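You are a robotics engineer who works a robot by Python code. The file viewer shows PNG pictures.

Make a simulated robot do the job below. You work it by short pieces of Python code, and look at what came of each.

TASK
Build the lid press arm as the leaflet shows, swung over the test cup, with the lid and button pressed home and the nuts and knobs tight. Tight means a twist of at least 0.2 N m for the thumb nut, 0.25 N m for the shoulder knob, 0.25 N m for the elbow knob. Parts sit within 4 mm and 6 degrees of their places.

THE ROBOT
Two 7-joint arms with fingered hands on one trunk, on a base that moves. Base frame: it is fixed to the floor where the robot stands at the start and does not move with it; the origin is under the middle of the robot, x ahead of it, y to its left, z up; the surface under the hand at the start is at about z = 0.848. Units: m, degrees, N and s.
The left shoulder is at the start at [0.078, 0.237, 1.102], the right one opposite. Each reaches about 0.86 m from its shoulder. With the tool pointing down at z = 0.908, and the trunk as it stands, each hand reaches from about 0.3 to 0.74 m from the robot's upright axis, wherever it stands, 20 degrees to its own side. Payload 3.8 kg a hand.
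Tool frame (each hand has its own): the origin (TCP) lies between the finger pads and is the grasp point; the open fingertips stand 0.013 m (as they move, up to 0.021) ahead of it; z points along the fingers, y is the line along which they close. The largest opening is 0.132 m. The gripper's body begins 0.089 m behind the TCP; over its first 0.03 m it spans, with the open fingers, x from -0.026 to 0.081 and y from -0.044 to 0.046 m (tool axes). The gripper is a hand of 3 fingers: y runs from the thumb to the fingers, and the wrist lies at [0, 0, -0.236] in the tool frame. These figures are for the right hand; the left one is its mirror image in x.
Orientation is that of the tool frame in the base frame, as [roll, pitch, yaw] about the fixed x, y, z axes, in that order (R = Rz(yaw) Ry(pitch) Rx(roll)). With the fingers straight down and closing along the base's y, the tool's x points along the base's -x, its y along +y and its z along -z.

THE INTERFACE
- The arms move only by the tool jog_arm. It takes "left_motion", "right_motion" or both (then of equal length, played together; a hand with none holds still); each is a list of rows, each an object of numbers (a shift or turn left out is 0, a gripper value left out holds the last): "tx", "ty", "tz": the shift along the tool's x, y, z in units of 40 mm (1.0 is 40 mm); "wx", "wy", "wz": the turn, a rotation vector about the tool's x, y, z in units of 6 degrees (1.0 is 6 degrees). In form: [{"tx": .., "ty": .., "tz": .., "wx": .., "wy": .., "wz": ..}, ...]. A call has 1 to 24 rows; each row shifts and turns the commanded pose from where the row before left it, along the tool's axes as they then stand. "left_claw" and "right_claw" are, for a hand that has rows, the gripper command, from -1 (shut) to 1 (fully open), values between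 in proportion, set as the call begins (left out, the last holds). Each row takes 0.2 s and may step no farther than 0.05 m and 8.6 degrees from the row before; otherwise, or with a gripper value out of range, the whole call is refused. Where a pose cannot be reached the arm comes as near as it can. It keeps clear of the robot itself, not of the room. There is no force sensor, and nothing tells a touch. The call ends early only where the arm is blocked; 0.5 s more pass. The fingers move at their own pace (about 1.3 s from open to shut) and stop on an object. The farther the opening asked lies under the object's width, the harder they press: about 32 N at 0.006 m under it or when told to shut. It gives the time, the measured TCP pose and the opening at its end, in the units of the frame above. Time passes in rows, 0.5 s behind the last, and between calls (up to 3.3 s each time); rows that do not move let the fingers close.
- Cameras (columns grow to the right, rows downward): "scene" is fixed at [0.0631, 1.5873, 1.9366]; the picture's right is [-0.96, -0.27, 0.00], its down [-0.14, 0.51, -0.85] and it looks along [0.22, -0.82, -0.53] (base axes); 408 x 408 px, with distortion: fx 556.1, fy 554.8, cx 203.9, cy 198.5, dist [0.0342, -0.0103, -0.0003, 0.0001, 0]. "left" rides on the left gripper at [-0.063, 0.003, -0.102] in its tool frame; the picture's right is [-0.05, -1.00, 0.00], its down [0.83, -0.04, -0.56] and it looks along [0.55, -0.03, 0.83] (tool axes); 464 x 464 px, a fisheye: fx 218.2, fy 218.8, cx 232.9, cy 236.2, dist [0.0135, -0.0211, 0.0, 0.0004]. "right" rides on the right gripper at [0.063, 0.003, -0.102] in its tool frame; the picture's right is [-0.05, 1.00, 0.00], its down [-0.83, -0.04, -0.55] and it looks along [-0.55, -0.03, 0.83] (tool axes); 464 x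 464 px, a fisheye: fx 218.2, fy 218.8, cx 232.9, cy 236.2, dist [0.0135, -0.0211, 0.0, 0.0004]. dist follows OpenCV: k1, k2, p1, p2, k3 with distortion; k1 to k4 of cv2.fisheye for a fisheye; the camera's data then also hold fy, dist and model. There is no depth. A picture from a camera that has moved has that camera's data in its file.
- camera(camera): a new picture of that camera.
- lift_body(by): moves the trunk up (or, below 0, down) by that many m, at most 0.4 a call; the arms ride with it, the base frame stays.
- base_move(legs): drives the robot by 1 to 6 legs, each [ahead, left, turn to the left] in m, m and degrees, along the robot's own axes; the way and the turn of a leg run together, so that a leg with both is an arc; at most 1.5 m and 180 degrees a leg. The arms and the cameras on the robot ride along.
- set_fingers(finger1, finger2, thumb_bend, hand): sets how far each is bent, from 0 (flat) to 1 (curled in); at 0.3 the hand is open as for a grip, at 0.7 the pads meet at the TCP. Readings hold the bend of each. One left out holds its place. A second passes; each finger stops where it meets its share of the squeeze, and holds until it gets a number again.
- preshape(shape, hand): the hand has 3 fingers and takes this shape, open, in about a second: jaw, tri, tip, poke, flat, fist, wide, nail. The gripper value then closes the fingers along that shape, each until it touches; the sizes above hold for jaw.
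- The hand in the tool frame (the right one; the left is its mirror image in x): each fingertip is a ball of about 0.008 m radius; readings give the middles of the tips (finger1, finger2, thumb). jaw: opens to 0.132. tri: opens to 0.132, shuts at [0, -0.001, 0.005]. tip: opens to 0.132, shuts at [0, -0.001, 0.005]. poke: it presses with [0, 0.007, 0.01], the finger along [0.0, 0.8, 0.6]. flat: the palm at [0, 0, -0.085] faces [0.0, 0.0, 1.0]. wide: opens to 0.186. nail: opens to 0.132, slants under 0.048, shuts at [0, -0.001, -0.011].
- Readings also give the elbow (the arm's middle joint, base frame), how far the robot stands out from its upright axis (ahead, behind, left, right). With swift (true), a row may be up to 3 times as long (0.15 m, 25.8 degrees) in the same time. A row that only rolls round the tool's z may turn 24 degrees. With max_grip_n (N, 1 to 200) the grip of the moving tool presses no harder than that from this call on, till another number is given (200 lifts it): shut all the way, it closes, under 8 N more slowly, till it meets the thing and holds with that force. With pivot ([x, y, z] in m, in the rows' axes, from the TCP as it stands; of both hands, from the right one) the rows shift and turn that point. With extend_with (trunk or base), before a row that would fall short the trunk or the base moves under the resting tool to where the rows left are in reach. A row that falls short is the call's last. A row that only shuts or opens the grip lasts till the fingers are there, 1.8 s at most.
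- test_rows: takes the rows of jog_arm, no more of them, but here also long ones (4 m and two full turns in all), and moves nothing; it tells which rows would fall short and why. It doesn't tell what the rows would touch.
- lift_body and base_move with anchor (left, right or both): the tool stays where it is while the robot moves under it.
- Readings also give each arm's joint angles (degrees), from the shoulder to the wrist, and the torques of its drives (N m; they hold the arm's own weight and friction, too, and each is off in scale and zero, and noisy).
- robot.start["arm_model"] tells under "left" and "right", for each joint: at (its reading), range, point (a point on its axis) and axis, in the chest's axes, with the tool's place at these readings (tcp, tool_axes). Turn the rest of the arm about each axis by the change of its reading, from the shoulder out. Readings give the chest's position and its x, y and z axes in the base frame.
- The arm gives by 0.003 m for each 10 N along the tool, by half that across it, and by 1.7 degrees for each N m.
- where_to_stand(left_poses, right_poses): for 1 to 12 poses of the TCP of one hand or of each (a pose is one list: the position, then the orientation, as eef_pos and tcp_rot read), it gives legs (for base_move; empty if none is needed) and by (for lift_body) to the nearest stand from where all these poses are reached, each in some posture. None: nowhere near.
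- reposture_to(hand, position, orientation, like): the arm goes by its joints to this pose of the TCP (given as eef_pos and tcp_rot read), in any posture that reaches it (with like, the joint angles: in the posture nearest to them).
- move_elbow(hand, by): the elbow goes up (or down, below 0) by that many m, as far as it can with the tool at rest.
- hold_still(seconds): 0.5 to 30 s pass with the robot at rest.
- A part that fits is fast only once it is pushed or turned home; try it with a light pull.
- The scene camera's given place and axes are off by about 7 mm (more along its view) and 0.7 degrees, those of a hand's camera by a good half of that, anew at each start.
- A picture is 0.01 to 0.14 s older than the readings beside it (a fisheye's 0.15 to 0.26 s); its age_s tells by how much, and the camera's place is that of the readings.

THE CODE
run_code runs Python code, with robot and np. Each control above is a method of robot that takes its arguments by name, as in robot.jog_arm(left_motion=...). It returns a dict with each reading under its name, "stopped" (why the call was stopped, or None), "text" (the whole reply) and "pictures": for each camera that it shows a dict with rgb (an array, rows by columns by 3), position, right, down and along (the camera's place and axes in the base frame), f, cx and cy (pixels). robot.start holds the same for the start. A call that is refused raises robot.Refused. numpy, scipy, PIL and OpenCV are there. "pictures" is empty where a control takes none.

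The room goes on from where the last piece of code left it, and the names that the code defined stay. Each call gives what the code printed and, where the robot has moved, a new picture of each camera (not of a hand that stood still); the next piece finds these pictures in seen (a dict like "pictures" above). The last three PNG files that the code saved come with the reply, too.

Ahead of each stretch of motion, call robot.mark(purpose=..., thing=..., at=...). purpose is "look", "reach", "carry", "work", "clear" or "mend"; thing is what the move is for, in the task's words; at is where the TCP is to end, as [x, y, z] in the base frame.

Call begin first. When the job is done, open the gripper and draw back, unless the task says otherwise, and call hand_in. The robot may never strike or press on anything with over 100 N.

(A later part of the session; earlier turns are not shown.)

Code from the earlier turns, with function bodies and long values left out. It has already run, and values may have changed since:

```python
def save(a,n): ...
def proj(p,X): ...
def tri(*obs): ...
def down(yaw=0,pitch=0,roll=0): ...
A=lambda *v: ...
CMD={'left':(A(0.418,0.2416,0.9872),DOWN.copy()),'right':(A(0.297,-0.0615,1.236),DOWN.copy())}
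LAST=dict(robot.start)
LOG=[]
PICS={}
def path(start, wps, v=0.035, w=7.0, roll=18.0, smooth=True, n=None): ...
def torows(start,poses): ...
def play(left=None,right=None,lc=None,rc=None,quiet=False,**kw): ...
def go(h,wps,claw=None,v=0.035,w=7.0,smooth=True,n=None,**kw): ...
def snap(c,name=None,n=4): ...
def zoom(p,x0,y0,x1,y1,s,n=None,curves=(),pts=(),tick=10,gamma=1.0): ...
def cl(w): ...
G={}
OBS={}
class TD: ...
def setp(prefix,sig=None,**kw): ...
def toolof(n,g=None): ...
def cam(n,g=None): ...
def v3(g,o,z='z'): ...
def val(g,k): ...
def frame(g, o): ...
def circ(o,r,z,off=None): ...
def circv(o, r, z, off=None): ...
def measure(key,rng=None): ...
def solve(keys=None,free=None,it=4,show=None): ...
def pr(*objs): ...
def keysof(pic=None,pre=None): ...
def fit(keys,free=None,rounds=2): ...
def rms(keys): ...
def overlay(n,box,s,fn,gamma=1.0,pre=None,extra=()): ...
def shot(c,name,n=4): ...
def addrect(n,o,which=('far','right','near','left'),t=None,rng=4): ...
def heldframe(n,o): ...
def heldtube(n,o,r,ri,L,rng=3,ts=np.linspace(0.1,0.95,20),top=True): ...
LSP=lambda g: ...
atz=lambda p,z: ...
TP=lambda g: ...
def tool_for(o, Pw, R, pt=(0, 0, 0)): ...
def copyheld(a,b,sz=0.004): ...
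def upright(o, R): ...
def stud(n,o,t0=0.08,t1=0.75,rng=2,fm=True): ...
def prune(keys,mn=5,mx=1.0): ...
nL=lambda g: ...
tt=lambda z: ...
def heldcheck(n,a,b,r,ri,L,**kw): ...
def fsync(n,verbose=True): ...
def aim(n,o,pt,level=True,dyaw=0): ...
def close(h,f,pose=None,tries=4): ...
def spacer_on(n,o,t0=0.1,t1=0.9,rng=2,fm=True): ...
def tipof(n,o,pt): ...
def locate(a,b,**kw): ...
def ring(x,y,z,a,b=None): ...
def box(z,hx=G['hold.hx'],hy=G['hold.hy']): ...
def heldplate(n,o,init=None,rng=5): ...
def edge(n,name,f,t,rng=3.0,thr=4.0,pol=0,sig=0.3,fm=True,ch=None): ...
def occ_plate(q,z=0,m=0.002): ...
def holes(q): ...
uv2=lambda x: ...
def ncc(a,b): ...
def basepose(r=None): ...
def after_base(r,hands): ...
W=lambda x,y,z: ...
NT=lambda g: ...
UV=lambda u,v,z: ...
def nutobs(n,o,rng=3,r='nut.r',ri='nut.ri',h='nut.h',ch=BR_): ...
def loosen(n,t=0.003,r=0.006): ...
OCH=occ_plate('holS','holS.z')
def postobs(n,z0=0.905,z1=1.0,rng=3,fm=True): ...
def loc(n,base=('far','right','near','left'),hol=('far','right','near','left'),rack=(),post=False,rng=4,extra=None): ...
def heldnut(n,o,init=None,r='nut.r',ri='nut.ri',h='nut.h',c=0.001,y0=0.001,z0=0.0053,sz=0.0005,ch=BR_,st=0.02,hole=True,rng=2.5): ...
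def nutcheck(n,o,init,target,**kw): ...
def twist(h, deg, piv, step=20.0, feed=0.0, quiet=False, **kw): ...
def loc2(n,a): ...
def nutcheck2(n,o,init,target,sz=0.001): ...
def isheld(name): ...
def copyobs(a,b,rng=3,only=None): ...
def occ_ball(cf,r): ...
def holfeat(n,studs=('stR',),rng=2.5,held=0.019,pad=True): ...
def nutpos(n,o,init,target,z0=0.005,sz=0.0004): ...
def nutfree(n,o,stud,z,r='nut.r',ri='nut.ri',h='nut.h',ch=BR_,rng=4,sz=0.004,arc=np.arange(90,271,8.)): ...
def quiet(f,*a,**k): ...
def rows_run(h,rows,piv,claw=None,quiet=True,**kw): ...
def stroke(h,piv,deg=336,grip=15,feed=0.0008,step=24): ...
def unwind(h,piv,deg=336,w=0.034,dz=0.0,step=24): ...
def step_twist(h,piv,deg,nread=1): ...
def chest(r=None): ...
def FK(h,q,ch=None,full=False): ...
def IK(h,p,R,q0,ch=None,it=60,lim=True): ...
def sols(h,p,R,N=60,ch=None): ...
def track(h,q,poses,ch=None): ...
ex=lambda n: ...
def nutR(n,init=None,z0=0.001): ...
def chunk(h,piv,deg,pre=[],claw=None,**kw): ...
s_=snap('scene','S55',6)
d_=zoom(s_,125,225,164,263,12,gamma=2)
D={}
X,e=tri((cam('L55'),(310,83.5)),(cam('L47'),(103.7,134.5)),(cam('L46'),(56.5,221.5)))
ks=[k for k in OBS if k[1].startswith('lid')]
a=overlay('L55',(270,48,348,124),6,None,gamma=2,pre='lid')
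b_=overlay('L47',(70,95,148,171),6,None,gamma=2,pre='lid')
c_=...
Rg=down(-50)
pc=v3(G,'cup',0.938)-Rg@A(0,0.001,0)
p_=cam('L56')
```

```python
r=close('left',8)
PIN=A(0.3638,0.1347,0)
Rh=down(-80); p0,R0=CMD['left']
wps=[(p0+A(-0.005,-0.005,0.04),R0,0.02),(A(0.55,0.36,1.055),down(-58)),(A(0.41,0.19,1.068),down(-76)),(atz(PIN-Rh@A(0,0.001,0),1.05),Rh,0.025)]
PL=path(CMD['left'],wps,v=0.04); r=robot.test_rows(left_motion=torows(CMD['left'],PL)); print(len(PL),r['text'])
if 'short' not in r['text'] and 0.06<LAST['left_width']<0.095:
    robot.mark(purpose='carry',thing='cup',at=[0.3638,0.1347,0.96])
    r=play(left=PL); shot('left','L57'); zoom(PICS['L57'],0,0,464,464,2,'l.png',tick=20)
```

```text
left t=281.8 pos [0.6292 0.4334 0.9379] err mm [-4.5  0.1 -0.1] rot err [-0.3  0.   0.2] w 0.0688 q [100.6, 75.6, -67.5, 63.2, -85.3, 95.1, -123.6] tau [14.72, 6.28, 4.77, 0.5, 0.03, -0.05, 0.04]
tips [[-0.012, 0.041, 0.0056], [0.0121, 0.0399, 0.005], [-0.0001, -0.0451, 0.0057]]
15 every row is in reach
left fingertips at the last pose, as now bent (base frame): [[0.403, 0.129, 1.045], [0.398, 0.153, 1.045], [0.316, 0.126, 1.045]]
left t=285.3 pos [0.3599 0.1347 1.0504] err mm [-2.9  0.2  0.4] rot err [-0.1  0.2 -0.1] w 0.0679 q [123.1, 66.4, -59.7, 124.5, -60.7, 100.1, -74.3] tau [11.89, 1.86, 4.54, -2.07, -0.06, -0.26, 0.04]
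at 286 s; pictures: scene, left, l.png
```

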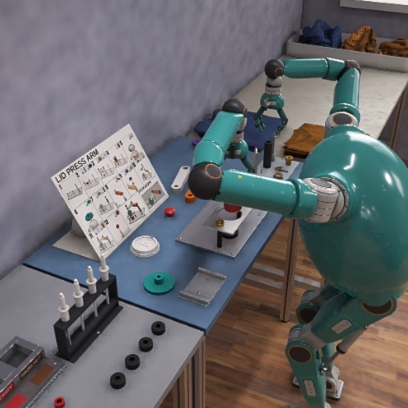

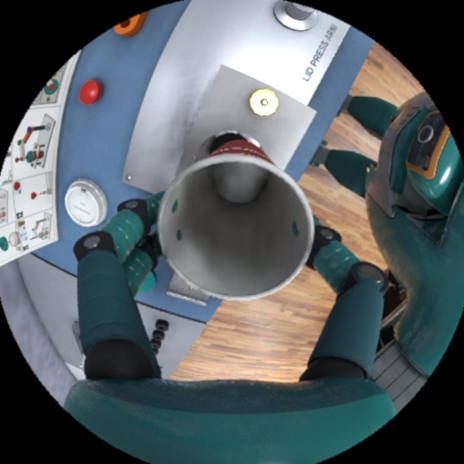

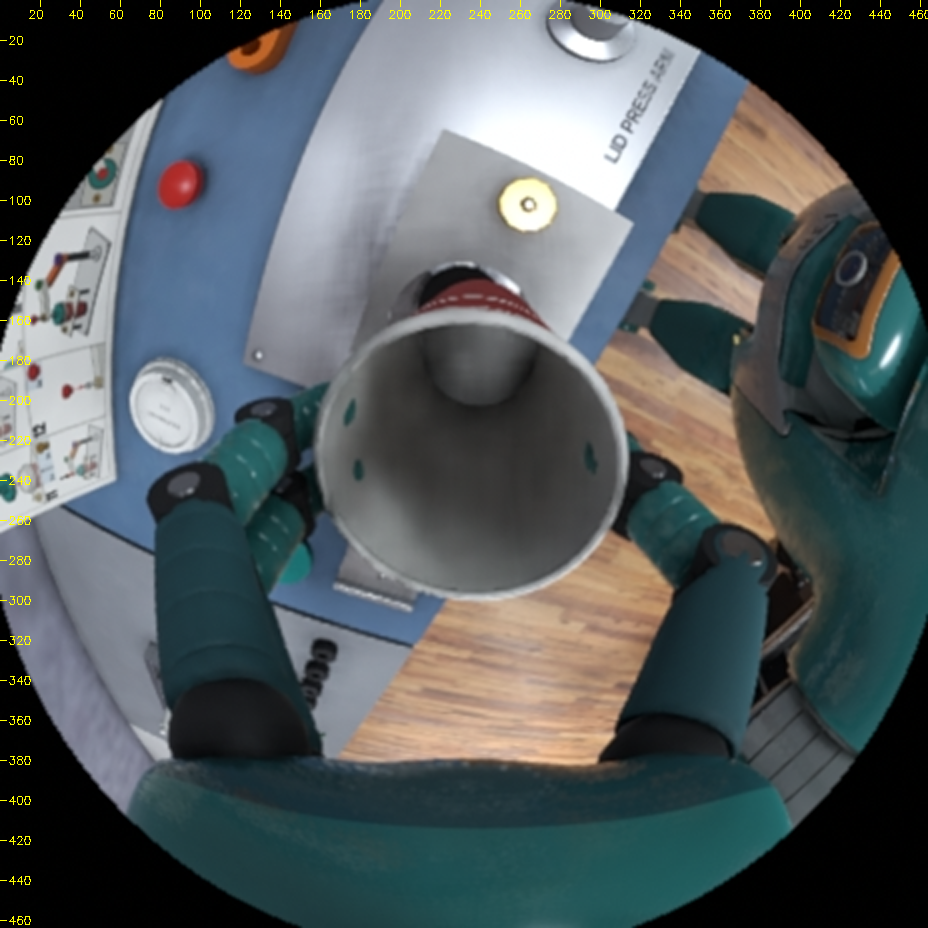

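```python
n='L57'; loosen(n)
def occ_disc(q,r,z):
    def oc(c,X):
        O,R=frame(G,q); a=R.T@(c-O); b=(X-O)@R; s=(z-a[2])/(b[:,2]-a[2]); p=a+(b-a)*s[:,None]
        return (s>0)&(s<1)&(np.hypot(p[:,0],p[:,1])<r)
    return oc
setp('hcup',x=0,y=0.0,z=(-0.012,0.002),rx=(0,0.05),ry=(0,0.05)); q=heldframe(n,'hcup')
PICS[n]['occ']=[occ_disc(q,0.049,0),occ_disc(q,0.04,-0.09),OCH]
addrect(n,'base',('far','left','near'),t=np.linspace(0.01,0.99,60),rng=3)
PICS[n]['occ']=PICS[n]['occ'][:2]; addrect(n,'holS',('far','right','near'),rng=3,t=np.linspace(0.01,0.99,50))
ks=keysof(n); fit(ks,free=['p'+n+'.'],rounds=3); prune(ks); rms(keysof(n)); pr('p'+n)
setp('cupi',r=(0.0300,0.001),d=(0.108,0.001),ro=(0.0455,0.0005))
edge(n,'hcup_t',circv(q,'cupi.ro',-0.001),np.arange(0,360,5.),rng=3,fm=False,thr=10)
edge(n,'hcup_i',circv(q,'cupi.r',lambda g:-g['cupi.d']),np.arange(95,266,8.),rng=4,fm=False,thr=2)
edge(n,'hcup_b',circv(q,'cup.rb',-0.111),np.arange(-45,46,8.),rng=4,fm=False,ch=(1,-0.5,-0.5))
fit(keysof(n,'hcup'),free=['hcup.','cupi.'],rounds=3); rms(keysof(n,'hcup')); pr('hcup','cupi')
for pt in ((0,0,0),(0,0,-0.111)):
    X,ax=tipof(n,'hcup',pt); print(X.round(4),(X-PIN).round(4),'tilt',np.degrees(ax[:2]).round(1))
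overlay(n,(110,40,350,310),3.6,'a.png')
```

```text
L57/base_far 41 0.12; L57/base_left 13 0.17; L57/base_near 21 0.26; L57/holS_far 15 0.57; L57/holS_right 50 0.21; L57/holS_near 20 0.26
pL57 tx=0.1(0.2) ty=-0.1(0.2) tz=1.2(0.2) rx=1.7(1.1) ry=5.7(1.0) rz=2.6(0.8)
L57/hcup_t 52 1.39; L57/hcup_i 20 1.31; L57/hcup_b 12 0.70
hcup x=-1.6(0.5) y=2.6(0.1) z=-14.7(0.6) rx=66.6(1.7) ry=-13.0(3.5)
cupi r=28.6(0.3) d=106.8(0.7) ro=44.5(0.3)
[0.3648 0.1329 1.0656] [ 0.001  -0.0018  1.0656] tilt [4.2 1.5]
[0.3566 0.1301 0.955 ] [-0.0072 -0.0046  0.955 ] tilt [4.2 1.5]
at 286 s; pictures: a.png
```

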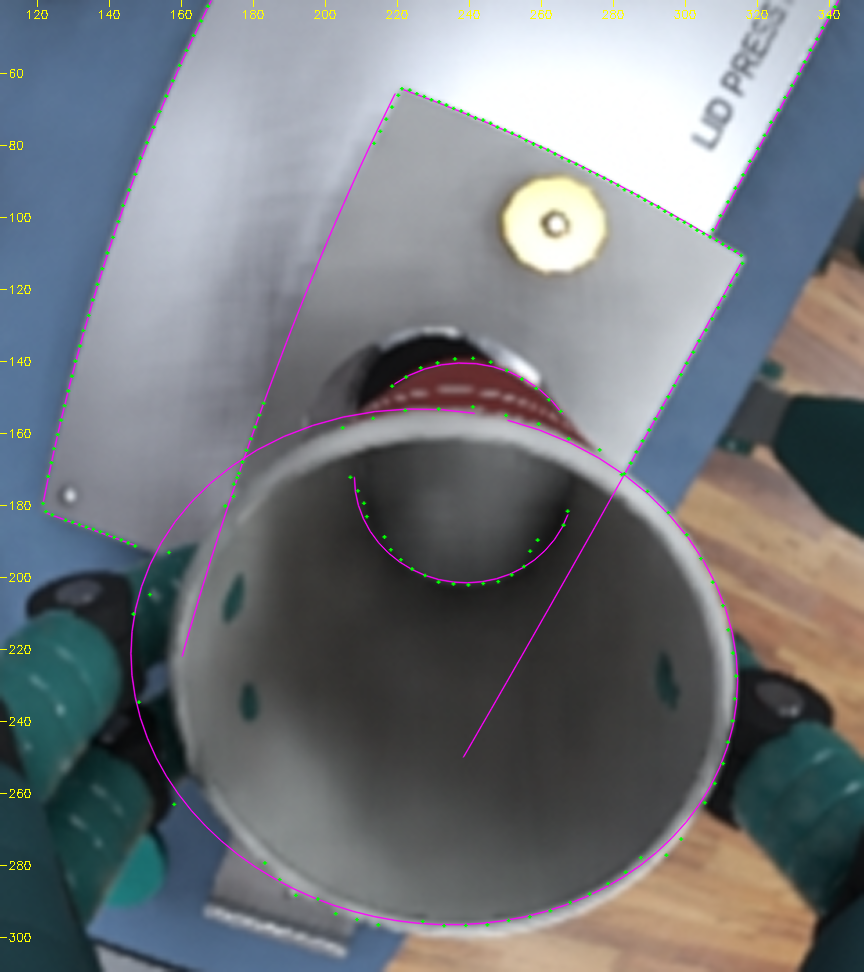

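```python
def ell(o,a,b,z):
    def f(g,c,t):
        O,R=frame(g,o); t=np.radians(t); return O+np.stack([val(g,a)*np.cos(t),val(g,b)*np.sin(t),np.full(len(t),val(g,z))],1)@R.T
    return f
setp('hcup',x=0,y=-0.001,z=(-0.012,0.001),rx=(0,0.03),ry=(0,0.03)); setp('cupi',a=(0.047,0.003),b=(0.0415,0.003),r=(0.029,0.001),d=(0.107,0.001))
edge(n,'hcup_t',ell(q,'cupi.a','cupi.b',-0.001),np.arange(0,360,5.),rng=3,fm=False,thr=10)
fit(keysof(n,'hcup'),free=['hcup.','cupi.'],rounds=4); rms(keysof(n,'hcup')); pr('hcup','cupi')
for pt in ((0,0,0),(0,0,-0.111)):
    X,ax=tipof(n,'hcup',pt); print(X.round(4),(X-PIN).round(4),'tilt',np.degrees(ax[:2]).round(1))
overlay(n,(140,120,330,310),4,'a.png',pre='hcup')
```

```text
L57/hcup_t 65 0.95; L57/hcup_i 20 1.49; L57/hcup_b 12 0.72
hcup x=-0.7(0.7) y=-0.3(0.1) z=-13.8(0.8) rx=43.4(1.4) ry=-20.5(5.7)
cupi r=27.9(0.3) d=104.5(0.8) ro=44.5(0.3) a=45.2(0.6) b=41.2(0.4)
[0.3618 0.1333 1.0648] [-0.002  -0.0014  1.0648] tilt [2.8 1.7]
[0.3563 0.13   0.954 ] [-0.0075 -0.0047  0.954 ] tilt [2.8 1.7]
at 286 s; pictures: a.png
```

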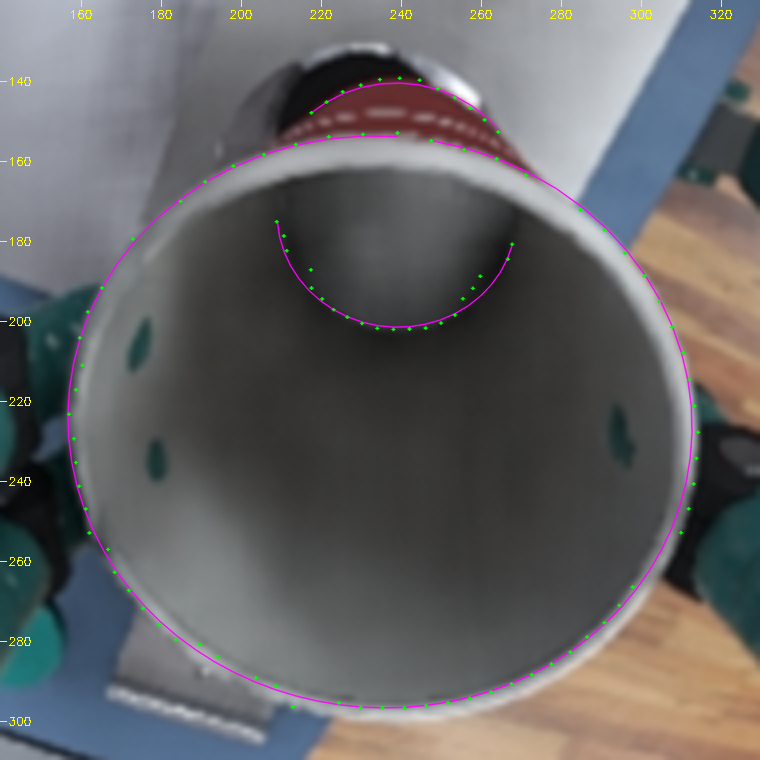

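```python
setp('hcup',x=-0.0003,y=-0.0003,z=-0.0125,rx=0.033,ry=-0.008)
fsync(n); f=aim(n,'hcup',(0,0,-0.111))
r=go('left',[f(atz(PIN,0.936))+(0.012,),f(atz(PIN,0.875))+(0.02,),f(atz(PIN,0.8605))+(0.008,)],smooth=False)
shot('left','L58'); zoom(PICS['L58'],0,0,464,464,2,'l.png',tick=20)
```

```text
sync L57 true-cmd [-0.99 -0.51  0.99] [-0.08  0.6  -0.11]
left t=287.6 pos [0.3624 0.1352 0.9586] err mm [-2.  -0.  -0.4] rot err [-0.2 -0.  -0. ] w 0.0664 q [113.0, 65.1, -65.6, 133.5, -76.0, 92.8, -70.3] tau [11.26, 2.59, 3.77, -0.84, -0.16, -0.09, 0.07]
at 288 s; pictures: scene, left, l.png
```

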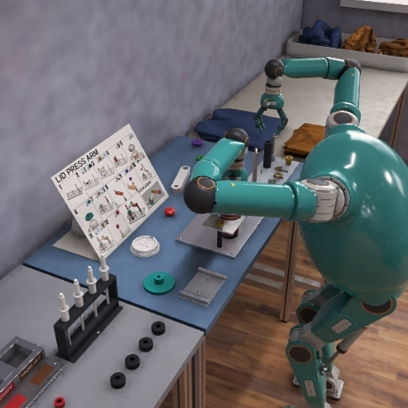

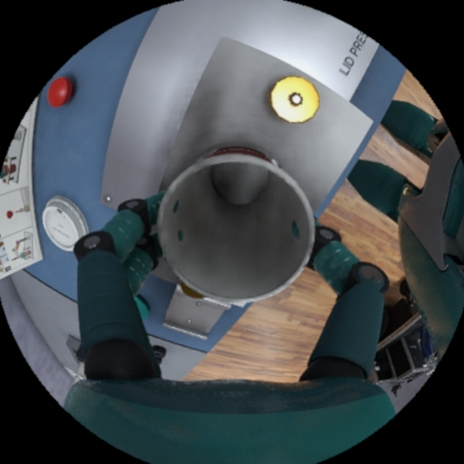

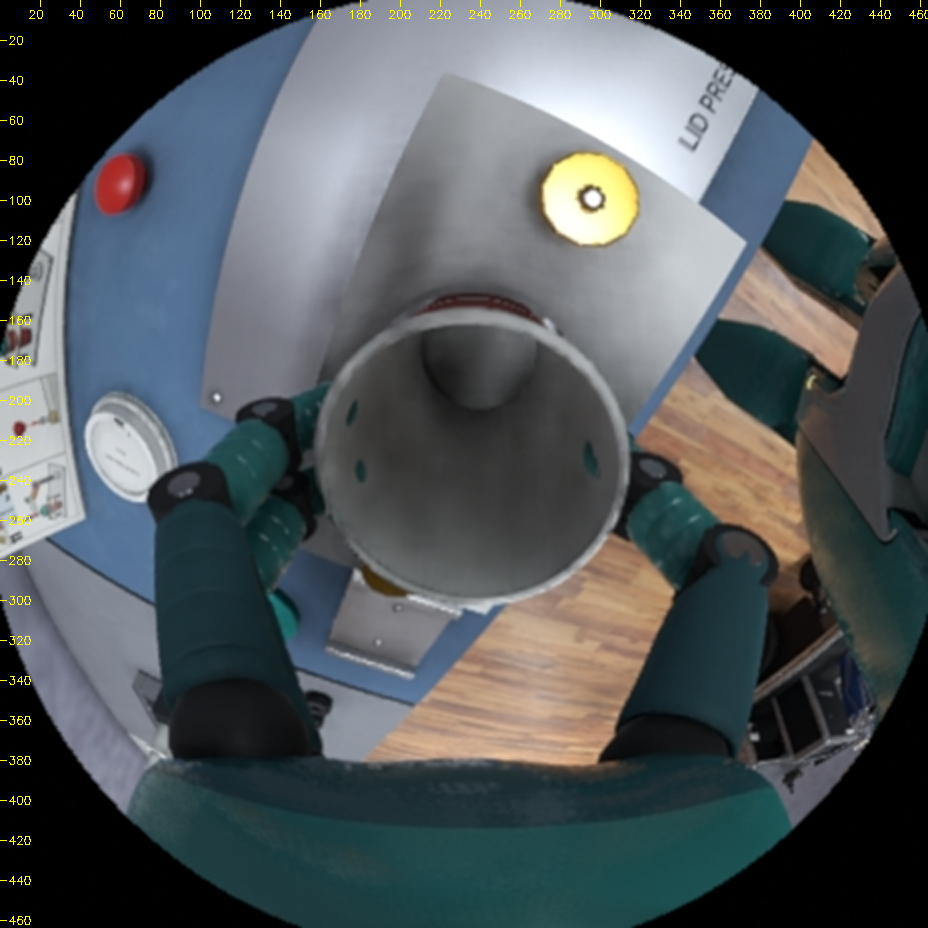

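```python
robot.mark(purpose='clear',thing='cup',at=[0.364,0.135,1.01])
p0,R0=CMD['left']
r=play(left=[(p0,R0)]*2+path((p0,R0),[(p0+A(0,0,0.045),R0)],v=0.016,smooth=False),lc=cl(0.114))
n='L59'; shot('left',n); loosen(n)
setp('cupS',x=(PIN[0],0.003),y=(PIN[1],0.003),z=(0.972,0.003))
PICS[n]['occ']=[occ_disc('cupS',0.048,0.972),OCH]
addrect(n,'base',('far','left','near'),t=np.linspace(0.01,0.99,60),rng=3)
PICS[n]['occ']=PICS[n]['occ'][:1]; addrect(n,'holS',('far','right','near'),rng=3,t=np.linspace(0.01,0.99,50))
ks=keysof(n); fit(ks,free=['p'+n+'.'],rounds=3); prune(ks); rms(keysof(n)); pr('p'+n)
PICS[n]['occ']=[]
setp('cupS',r=(0.045,0.001))
edge(n,'cupS_t',circv('cupS','cupS.r',lambda g:g['cupS.z']-0.001),np.arange(0,360,5.),rng=4,thr=8)
fit(keysof(n,'cupS'),free=['cupS.'],rounds=3); rms(keysof(n,'cupS')); pr('cupS')
overlay(n,(90,20,380,290),3.2,'a.png')
```

```text
left t=290.8 pos [0.3618 0.1352 1.0027] err mm [-2.6 -0.  -1.3] rot err [-0.3 -0.2 -0. ] w 0.1142 q [120.0, 66.5, -63.4, 130.4, -68.1, 95.7, -71.8] tau [13.07, 2.3, 4.99, -2.74, 0.0, -0.01, 0.02]
L59/base_far 36 0.15; L59/base_left 8 0.22; L59/base_near 15 0.24; L59/holS_far 47 0.75; L59/holS_right 50 0.43; L59/holS_near 34 0.75
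pL59 tx=1.6(0.1) ty=-0.3(0.1) tz=0.6(0.1) rx=-0.4(1.0) ry=7.9(0.9) rz=2.7(0.7)
L59/cupS_t 70 1.53
cupS x=364.5(0.2) y=136.0(1.0) z=972.8(2.0) r=45.1(0.7)
at 291 s; pictures: scene, left, a.png
```

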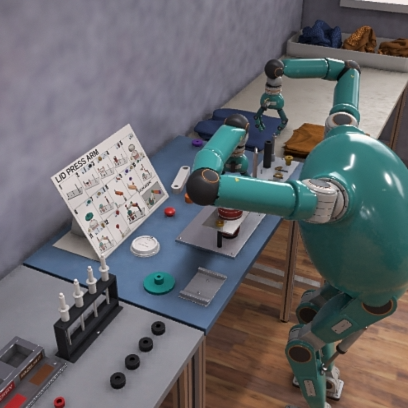

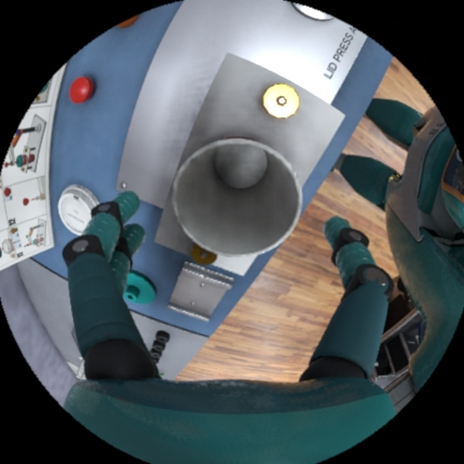

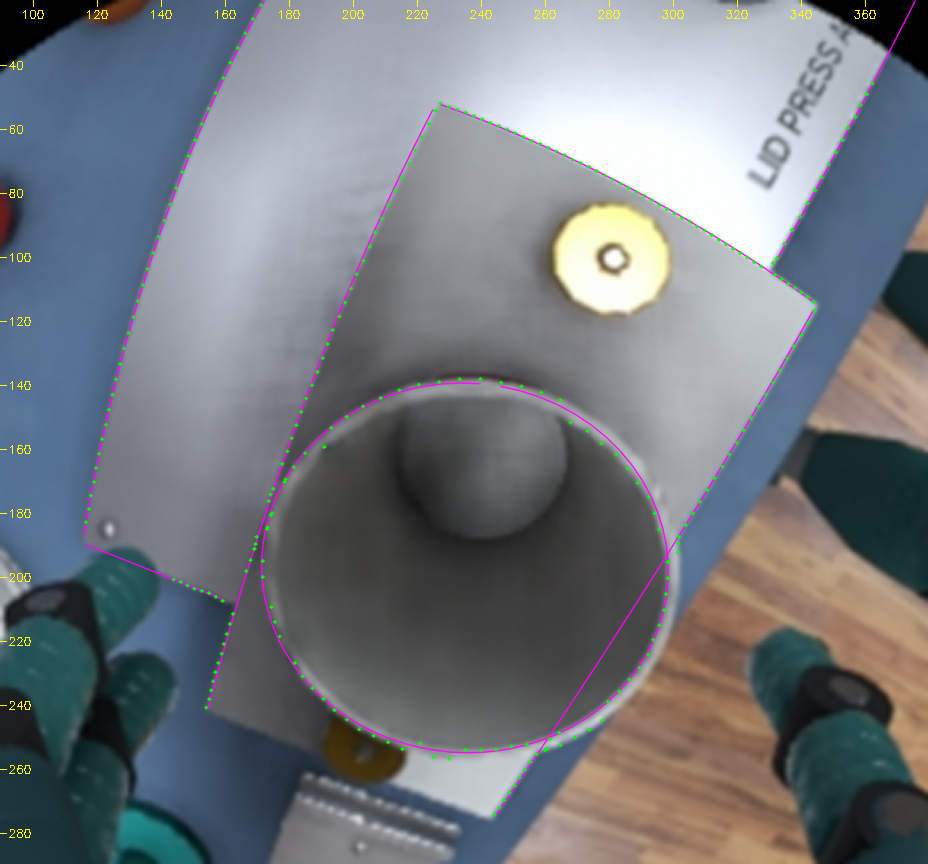

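```python
for k in keysof(n,'cupS'): del OBS[k]
setp('cupS',x=(PIN[0],0.003),y=(PIN[1],0.003),z=(0.9725,0.001),r=(0.0432,0.001),bx=(0,0.003),by=(0,0.003))
edge(n,'cupS_t',circv('cupS','cupS.r',lambda g:g['cupS.z']-0.001),np.arange(0,360,5.),rng=2.5,thr=6,pol=1)
print(OBS[(n,'cupS_t')]['n'][:1],OBS[(n,'cupS_t')]['m'][:1])
o=OBS[(n,'cupS_t')]; sgn=np.sign(((o['m']-o['m'].mean(0))*o['n']).sum()); o['pol']=int(sgn)
fit(keysof(n,'cupS'),free=['cupS.'],rounds=3); rms(keysof(n,'cupS')); pr('cupS')
edge(n,'cupS_i',circv('cupS',0.0295,0.8665,off=('cupS.bx','cupS.by')),np.arange(80,281,8.),rng=3,thr=2,fm=False)
fit(keysof(n,'cupS_i'),free=['cupS.b'],rounds=3); rms(keysof(n,'cupS')); pr('cupS')
overlay(n,(160,125,315,270),6,'a.png',pre='cupS')
```

```text
[[-0.0701  0.9975]] [[240.1219 138.0802]]
L59/cupS_t 68 0.38
cupS x=362.8(0.1) y=136.4(0.5) z=972.7(0.9) r=43.5(0.3) bx=0.0(0.0) by=0.0(0.0)
L59/cupS_t 68 0.38; L59/cupS_i 26 1.03
cupS x=362.8(0.1) y=136.4(0.5) z=972.7(0.9) r=43.5(0.3) bx=-1.1(0.2) by=-1.3(0.2)
at 291 s; pictures: a.png
```

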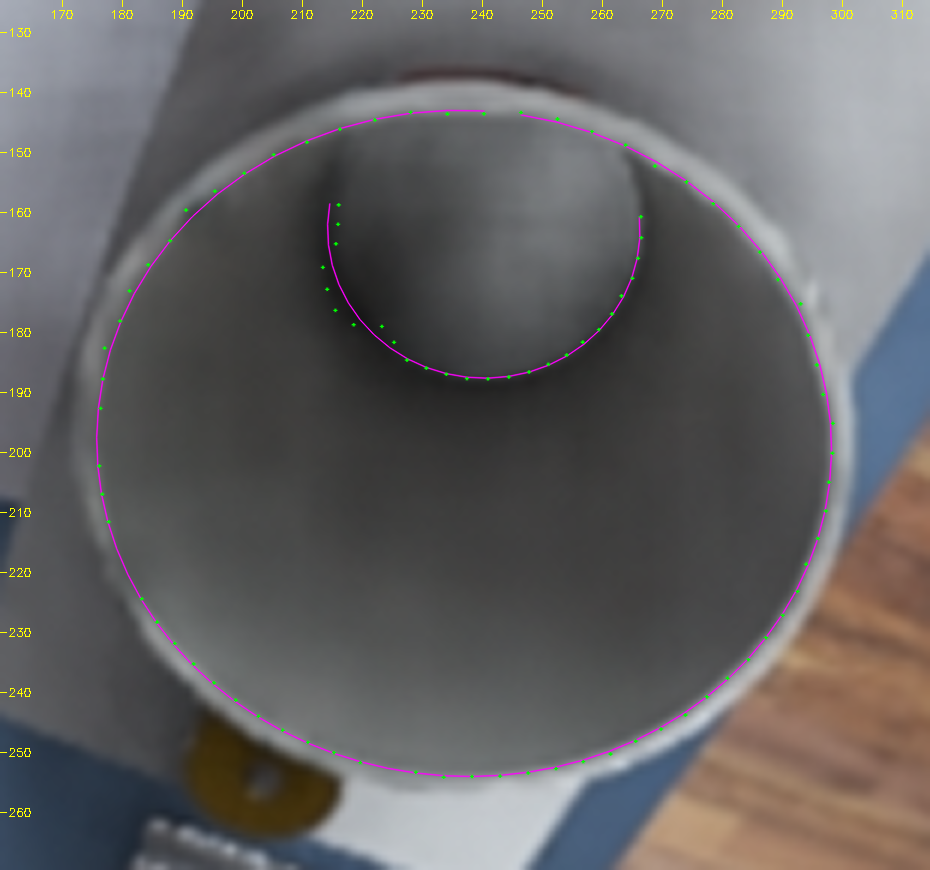

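```python
for k in [k for k in OBS if k[1]=='cup_t']: del OBS[k]
setp('cup',z=(0.951,0.004),ri=(0.0432,0.001))
def poledge(n,name,f,t,outward=1,**kw):
    edge(n,name,f,t,pol=1,**kw); o=OBS[(n,name)]; c=cam(n); uv=proj(c,f(G,c['position'],np.arange(0,360,10.))); 
    u0=proj(c,f(G,c['position'],A(0.,1e-3))); tg=u0[1]-u0[0]; o['pol']=int(outward*np.sign((u0[0]-uv.mean(0))@A(tg[1],-tg[0]))); measure((n,name))
loosen('L56',0.002,0.005)
for m in ('L55','L56','L24'):
    poledge(m,'cup_i',circv('cup','cup.ri',lambda g:g['cup.z']-0.001),np.arange(0,360,6.),rng=2.5,thr=6)
m='L56'
edge(m,'lid_t',circv('lid','lid.rt','lid.z'),np.arange(130,231,7.),rng=3,fm=False,thr=15); edge(m,'lid_n',circv('lid','lid.rt','lid.z'),np.arange(-60,61,7.),rng=3,fm=False,thr=8); edge(m,'lid_b',circv('lid','lid.r','lid.z0'),np.arange(-85,86,7.),rng=3,fm=False,thr=15)
addrect(m,'base',('far','left'),t=np.linspace(0.01,0.99,60),rng=3); edge(m,'cup_b',circv('cup','cup.rb','tab.z'),np.arange(-35,36,7.),rng=3,fm=False,ch=(1,-0.5,-0.5))
ks=[k for k in OBS if k[1].startswith(('cup_','lid_')) and k[0][0]!='S' and k[1]!='cup_r']+keysof('L56','base')+keysof('L55','base')+keysof('L55','holS')
fit(ks,free=['cup.','lid.','pL56.','pL55.'],rounds=3); rms(ks); pr('cup','lid','pL56','pL55')
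fsync('L59')
Rg=down(-50); pl=v3(G,'lid',0.8545)-Rg@A(0,0.001,0)
robot.mark(purpose='reach',thing='lid',at=[float(x) for x in pl])
r=go('left',[(A(0.45,0.18,1.005),down(-70)),(A(0.58,0.25,0.94),down(-53)),(atz(pl,0.885),Rg,0.025)],v=0.04)
shot('left','L60'); zoom(PICS['L60'],0,0,464,464,2,'l.png',tick=20)
```

```text
L1/cup_s1 20 0.87; L1/cup_s-1 11 0.13; L1/cup_b 13 0.09; L2b/cup_s1 9 0.29; L2b/cup_s-1 19 0.48; L2b/cup_b 13 0.14; L7/cup_s1 19 0.74; L7/cup_b 13 0.24; L55/lid_t 14 0.83; L55/lid_n 18 0.32; L55/lid_b 25 0.47; L47/lid_t 15 0.36; L47/lid_n 17 0.34; L47/lid_b 25 0.79; L46/lid_t 15 0.57; L46/lid_n 18 0.78; L46/lid_b 25 0.78; L55/cup_i 52 0.30; L56/cup_i 53 0.62; L24/cup_i 56 0.52; L56/lid_t 7 0.63; L56/lid_n 18 0.43; L56/lid_b 25 1.36; L56/cup_b 11 0.18; L56/base_far 0 0.00; L56/base_left 60 1.22; L55/base_far 17 0.09; L55/base_left 60 0.35; L55/holS_far 16 0.33; L55/holS_left 34 0.51
cup x=634.3(0.1) y=434.0(0.1) z=954.2(0.3) r=44.7(0.1) rb=31.4(0.1) rt=43.6(0.1) ri=41.4(0.1)
lid x=610.1(0.1) y=265.3(0.1) z=858.3(0.1) rt=40.6(0.1) r=46.6(0.1) z0=840.5(0.3) ri=34.0(0.0)
pL56 tx=0.4(0.1) ty=1.0(0.1) tz=0.7(0.3) rx=-3.0(0.9) ry=4.1(1.0) rz=-1.9(1.0)
pL55 tx=1.9(0.2) ty=0.8(0.2) tz=0.9(0.3) rx=-1.8(1.2) ry=-0.2(1.0) rz=-2.0(0.6)
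sync L59 true-cmd [-0.18  0.57 -0.07] [-0.17  0.4   0.1 ]
left t=293.8 pos [0.6088 0.2635 0.8826] err mm [-0.6 -1.1 -2.4] rot err [-0.1  0.1 -0.1] w 0.1143 q [102.1, 65.9, -72.9, 81.3, -85.8, 88.1, -96.8] tau [16.42, 5.65, 5.63, 0.16, -0.08, -0.21, 0.07]
at 294 s; pictures: scene, left, l.png
```

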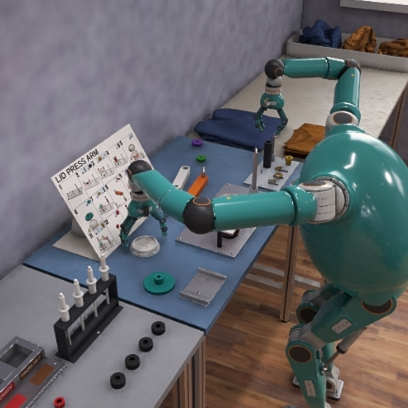

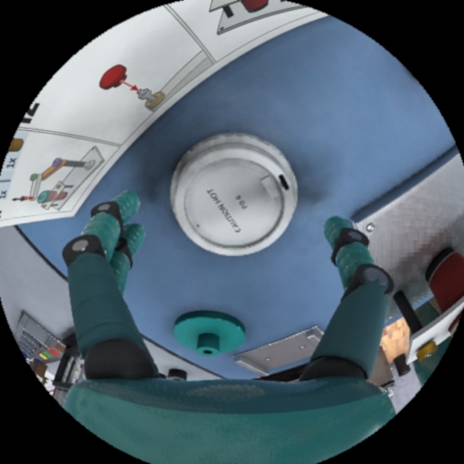

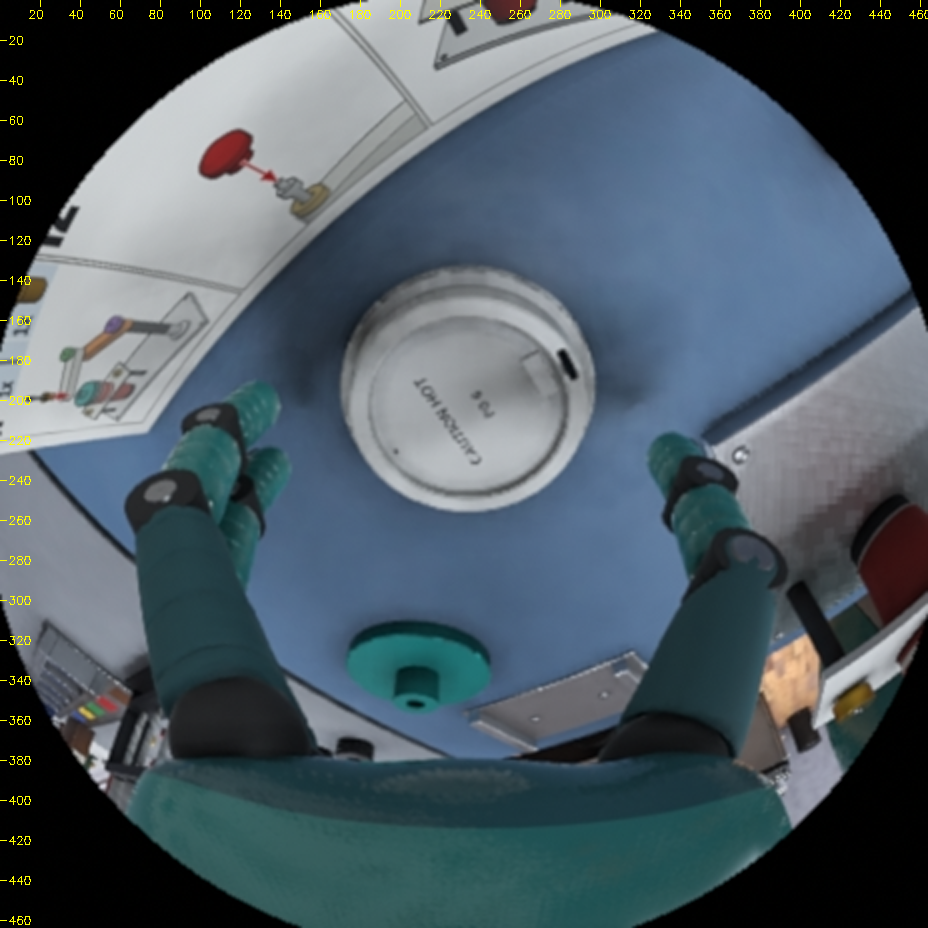

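```python
m='L60'; loosen(m,0.002,0.005); PICS[m]['occ']=[]
addrect(m,'base',('far',),t=np.linspace(0.01,0.99,60),rng=3)
edge(m,'lid_t',circv('lid','lid.rt','lid.z'),np.arange(130,231,5.),rng=3,fm=False,thr=15); edge(m,'lid_b',circv('lid','lid.r','lid.z0'),np.arange(-65,66,5.),rng=3,fm=False,thr=15)
setp('lid',zs=(0.847,0.002),rs=(0.046,0.002))
for sg in (1,-1): edge(m,'lid_s%d'%sg,circv('lid','lid.rs','lid.zs'),sg*np.arange(80,110,5.),rng=3,fm=False,thr=15)
edge(m,'cup_b0',circv('padS','pad.r','base.z'),np.arange(-85,86,10.),rng=3,fm=False); del OBS[(m,'cup_b0')]
ks=[k for k in OBS if k[1].startswith('lid_')]+keysof(m,'base')
fit(ks,free=['lid.','pL60.'],rounds=3); rms(keysof(m)); pr('lid','pL60'); p_,T_=toolof(m); print(p_,T_.T@(v3(G,'lid')-p_))
overlay(m,(160,120,310,270),6,'a.png')
zoom(PICS[m],385,240,464,390,7,'b.png',gamma=0.8)
```

```text
L60/base_far 19 0.45; L60/lid_t 21 0.15; L60/lid_b 16 0.86; L60/lid_s1 6 1.24; L60/lid_s-1 6 0.24
lid x=610.2(0.1) y=265.2(0.1) z=858.2(0.1) rt=40.6(0.1) r=46.7(0.1) z0=840.6(0.2) ri=34.0(0.0) zs=845.3(1.0) rs=46.1(0.3)
pL60 tx=0.5(0.1) ty=-0.2(0.1) tz=-1.3(0.2) rx=0.4(1.4) ry=-0.9(1.5) rz=6.1(1.8)
[0.6095 0.2665 0.8825] [-0.0015 -0.0003  0.0243]
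at 294 s; pictures: a.png, b.png
```

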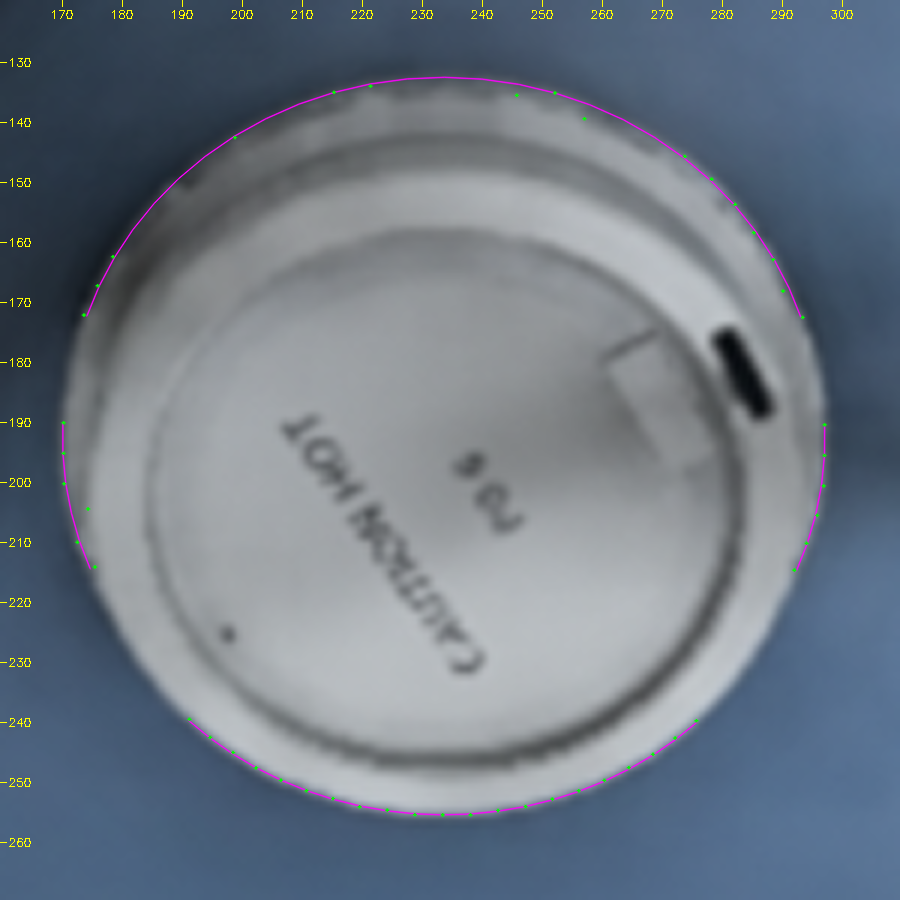

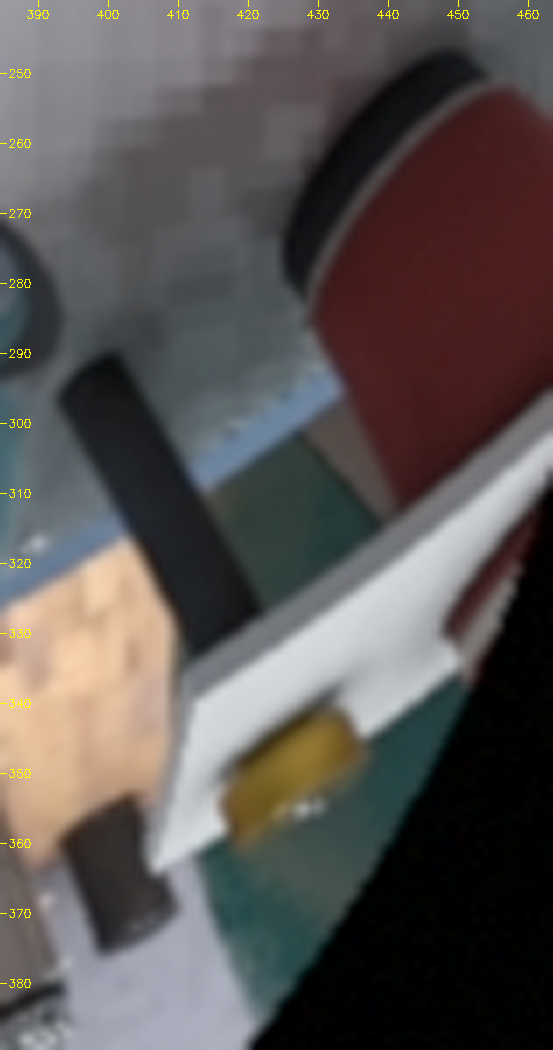

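```python
fsync('L60')
pl=v3(G,'lid',0.8545)-Rg@A(0,0.0005,0)
r=play(left=path(CMD['left'],[(pl,Rg)],v=0.012,smooth=False))
r=close('left',7)
shot('left','L61')
# rim height of the cup: 114.7 mm
setp('cupS',x=(0.3628,0.003),y=(0.1355,0.003),z=(0.861+G['cup.z']-0.8395,0.0007),r=(G['cup.ri'],0.0005))
fit(keysof('L59','cupS_t'),free=['cupS.'],rounds=2); pr('cupS')
zoom(PICS['L61'],100,100,370,320,3.5,'a.png')
```

```text
sync L60 true-cmd [ 0.13  1.9  -2.51] [-0.05  0.07  0.14]
left t=295.4 pos [0.6079 0.2623 0.857 ] err mm [-1.9 -2.6  2.5] rot err [-0.   0.  -0.1] w 0.1143 q [99.7, 64.9, -73.5, 81.4, -87.3, 85.4, -96.3] tau [16.44, 6.02, 5.62, 0.14, -0.06, -0.17, -0.09]
left t=298.1 pos [0.6078 0.2626 0.8557] err mm [-2.  -2.3  1.2] rot err [-0.   0.  -0.1] w 0.0795 q [99.7, 64.9, -73.5, 81.4, -87.3, 85.4, -96.3] tau [15.37, 5.52, 4.66, 0.2, 0.02, -0.08, 0.0]
tips [[-0.0122, 0.0471, 0.0041], [0.0118, 0.0471, 0.0048], [0.0008, -0.0532, 0.0034]]
cupS x=363.1(0.1) y=134.7(0.3) z=976.3(0.6) r=42.3(0.2) bx=-1.1(0.2) by=-1.3(0.2)
at 298 s; pictures: scene, left, a.png
```

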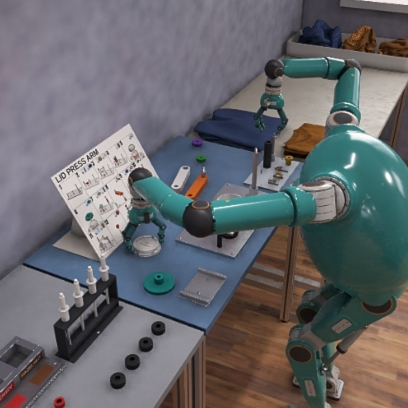

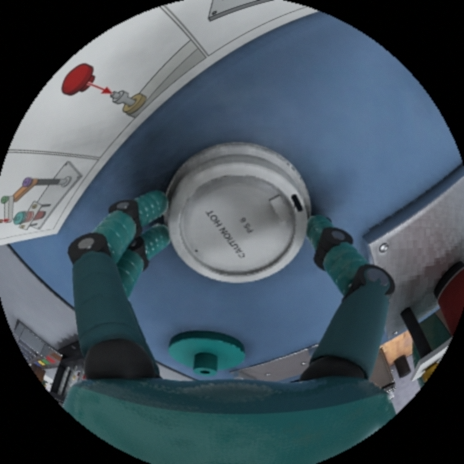

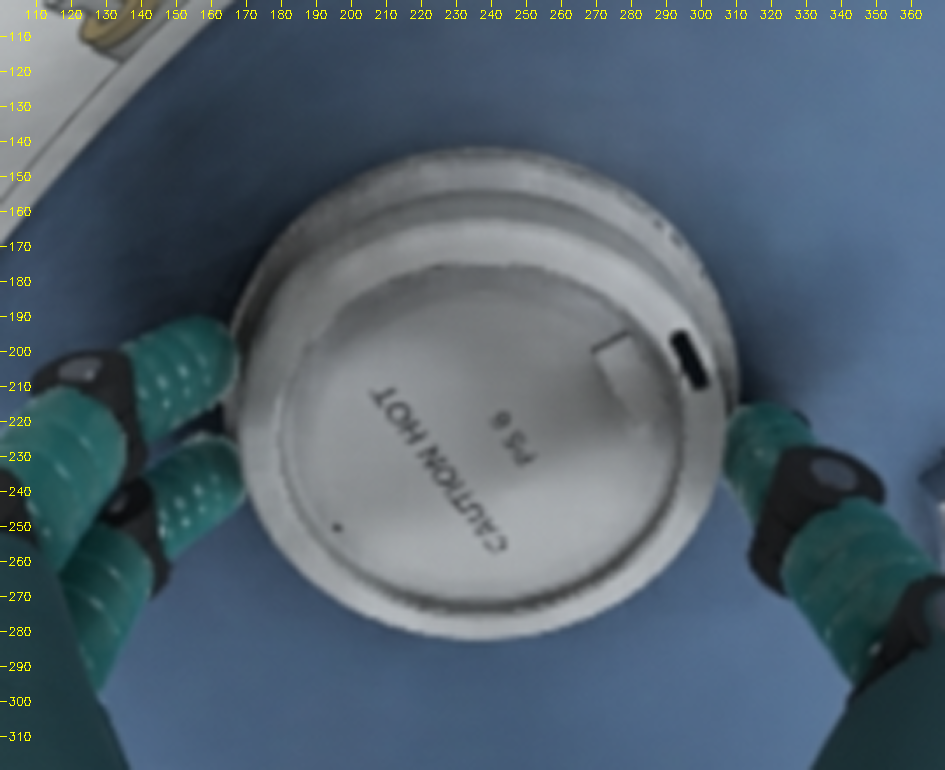

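```python
CUP=v3(G,'cupS',0.0); Rh=down(-80); p0,R0=CMD['left']
robot.mark(purpose='carry',thing='lid',at=[0.3631,0.1347,0.985])
r=go('left',[(p0+A(-0.003,-0.002,0.03),R0,0.016),(A(0.55,0.235,0.97),down(-56)),(A(0.45,0.18,1.025),down(-69)),(A(0.385,0.147,1.025),down(-78),0.03),(atz(CUP-Rh@A(0,-0.002,0),1.008),Rh,0.016)],v=0.04)
def lidheld(n,o,init=None):
    setp(o,x=0,y=-0.002,z=(-0.003,0.002),rx=(0,0.05),ry=(0,0.05))
    if init: setp(o,x=G[init+'.x'],y=G[init+'.y'],z=(G[init+'.z'],0.003),rx=(G[init+'.rx'],0.08),ry=(G[init+'.ry'],0.08))
    q=heldframe(n,o); H=G['lid.z']-G['lid.z0']
    edge(n,o+'_t',circv(q,'lid.rt',0),np.arange(130,231,5.),rng=4,fm=False,thr=10); edge(n,o+'_b',circv(q,'lid.r',-H),np.arange(-65,66,5.),rng=4,fm=False,thr=6)
    fit(keysof(n,o+'_'),free=[o+'.'],rounds=2)
    edge(n,o+'_n',circv(q,'lid.rt',-0.0003),np.arange(-50,51,5.),rng=1.8,fm=False,thr=4)
    fit(keysof(n,o+'_'),free=[o+'.'],rounds=2); rms(keysof(n,o+'_')); pr(o); return q
def locH(n,occ,base=('far','left','near'),hol=('far','right','near','left')):
    loosen(n); PICS[n]['occ']=occ+[OCH]
    addrect(n,'base',base,t=np.linspace(0.01,0.99,60),rng=3)
    PICS[n]['occ']=occ; addrect(n,'holS',hol,rng=3,t=np.linspace(0.01,0.99,50))
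    ks=lambda:[k for k in keysof(n) if k[1].startswith(('base','holS'))]
    fit(ks(),free=['p'+n+'.'],rounds=3); prune(ks()); solve(ks(),free=['p'+n+'.']); rms(ks()); pr('p'+n)
n='L62'; shot('left',n)
lidheld('L61','hlid0'); q=lidheld(n,'hlid','hlid0')
locH(n,[occ_disc(q,0.05,-0.017),occ_disc(q,0.044,0),occ_disc('cupS',0.048,0.976)])
X,ax=tipof(n,'hlid',(0,0,-0.018)); print(X.round(4),((X-CUP)*1e3).round(1),'tilt',np.degrees(ax[:2]).round(1))
overlay(n,(90,20,380,300),3.2,'a.png')
```

```text
left t=301.1 pos [0.3636 0.1316 1.0105] err mm [-1.5 -3.4  2.5] rot err [ 0.  -0.   0.2] w 0.0734 q [118.6, 65.9, -62.4, 127.8, -66.6, 96.4, -73.3] tau [12.1, 2.86, 4.25, -2.23, -0.05, -0.16, -0.07]
L61/hlid0_t 21 0.27; L61/hlid0_b 27 1.20; L61/hlid0_n 18 0.39
hlid0 x=1.2(0.1) y=-2.6(0.1) z=-2.5(0.1) rx=-6.4(3.9) ry=-33.8(2.6)
L62/hlid_t 21 1.56; L62/hlid_b 23 1.33; L62/hlid_n 8 0.92
hlid x=-0.1(0.1) y=-5.3(0.1) z=-0.1(0.2) rx=-101.3(6.6) ry=12.2(4.0)
pruned ('L62', 'holS_left') 34
L62/base_far 38 0.15; L62/base_left 11 1.33; L62/base_near 17 0.23; L62/holS_far 19 0.84; L62/holS_right 50 0.27; L62/holS_near 25 0.88
pL62 tx=-0.1(0.1) ty=0.3(0.1) tz=0.7(0.1) rx=2.1(1.1) ry=6.6(0.9) rz=2.2(0.8)
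[0.3621 0.1324 0.9927] [ -1.   -2.3 992.7] tilt [-5.2 -1.8]
at 302 s; pictures: scene, left, a.png
```

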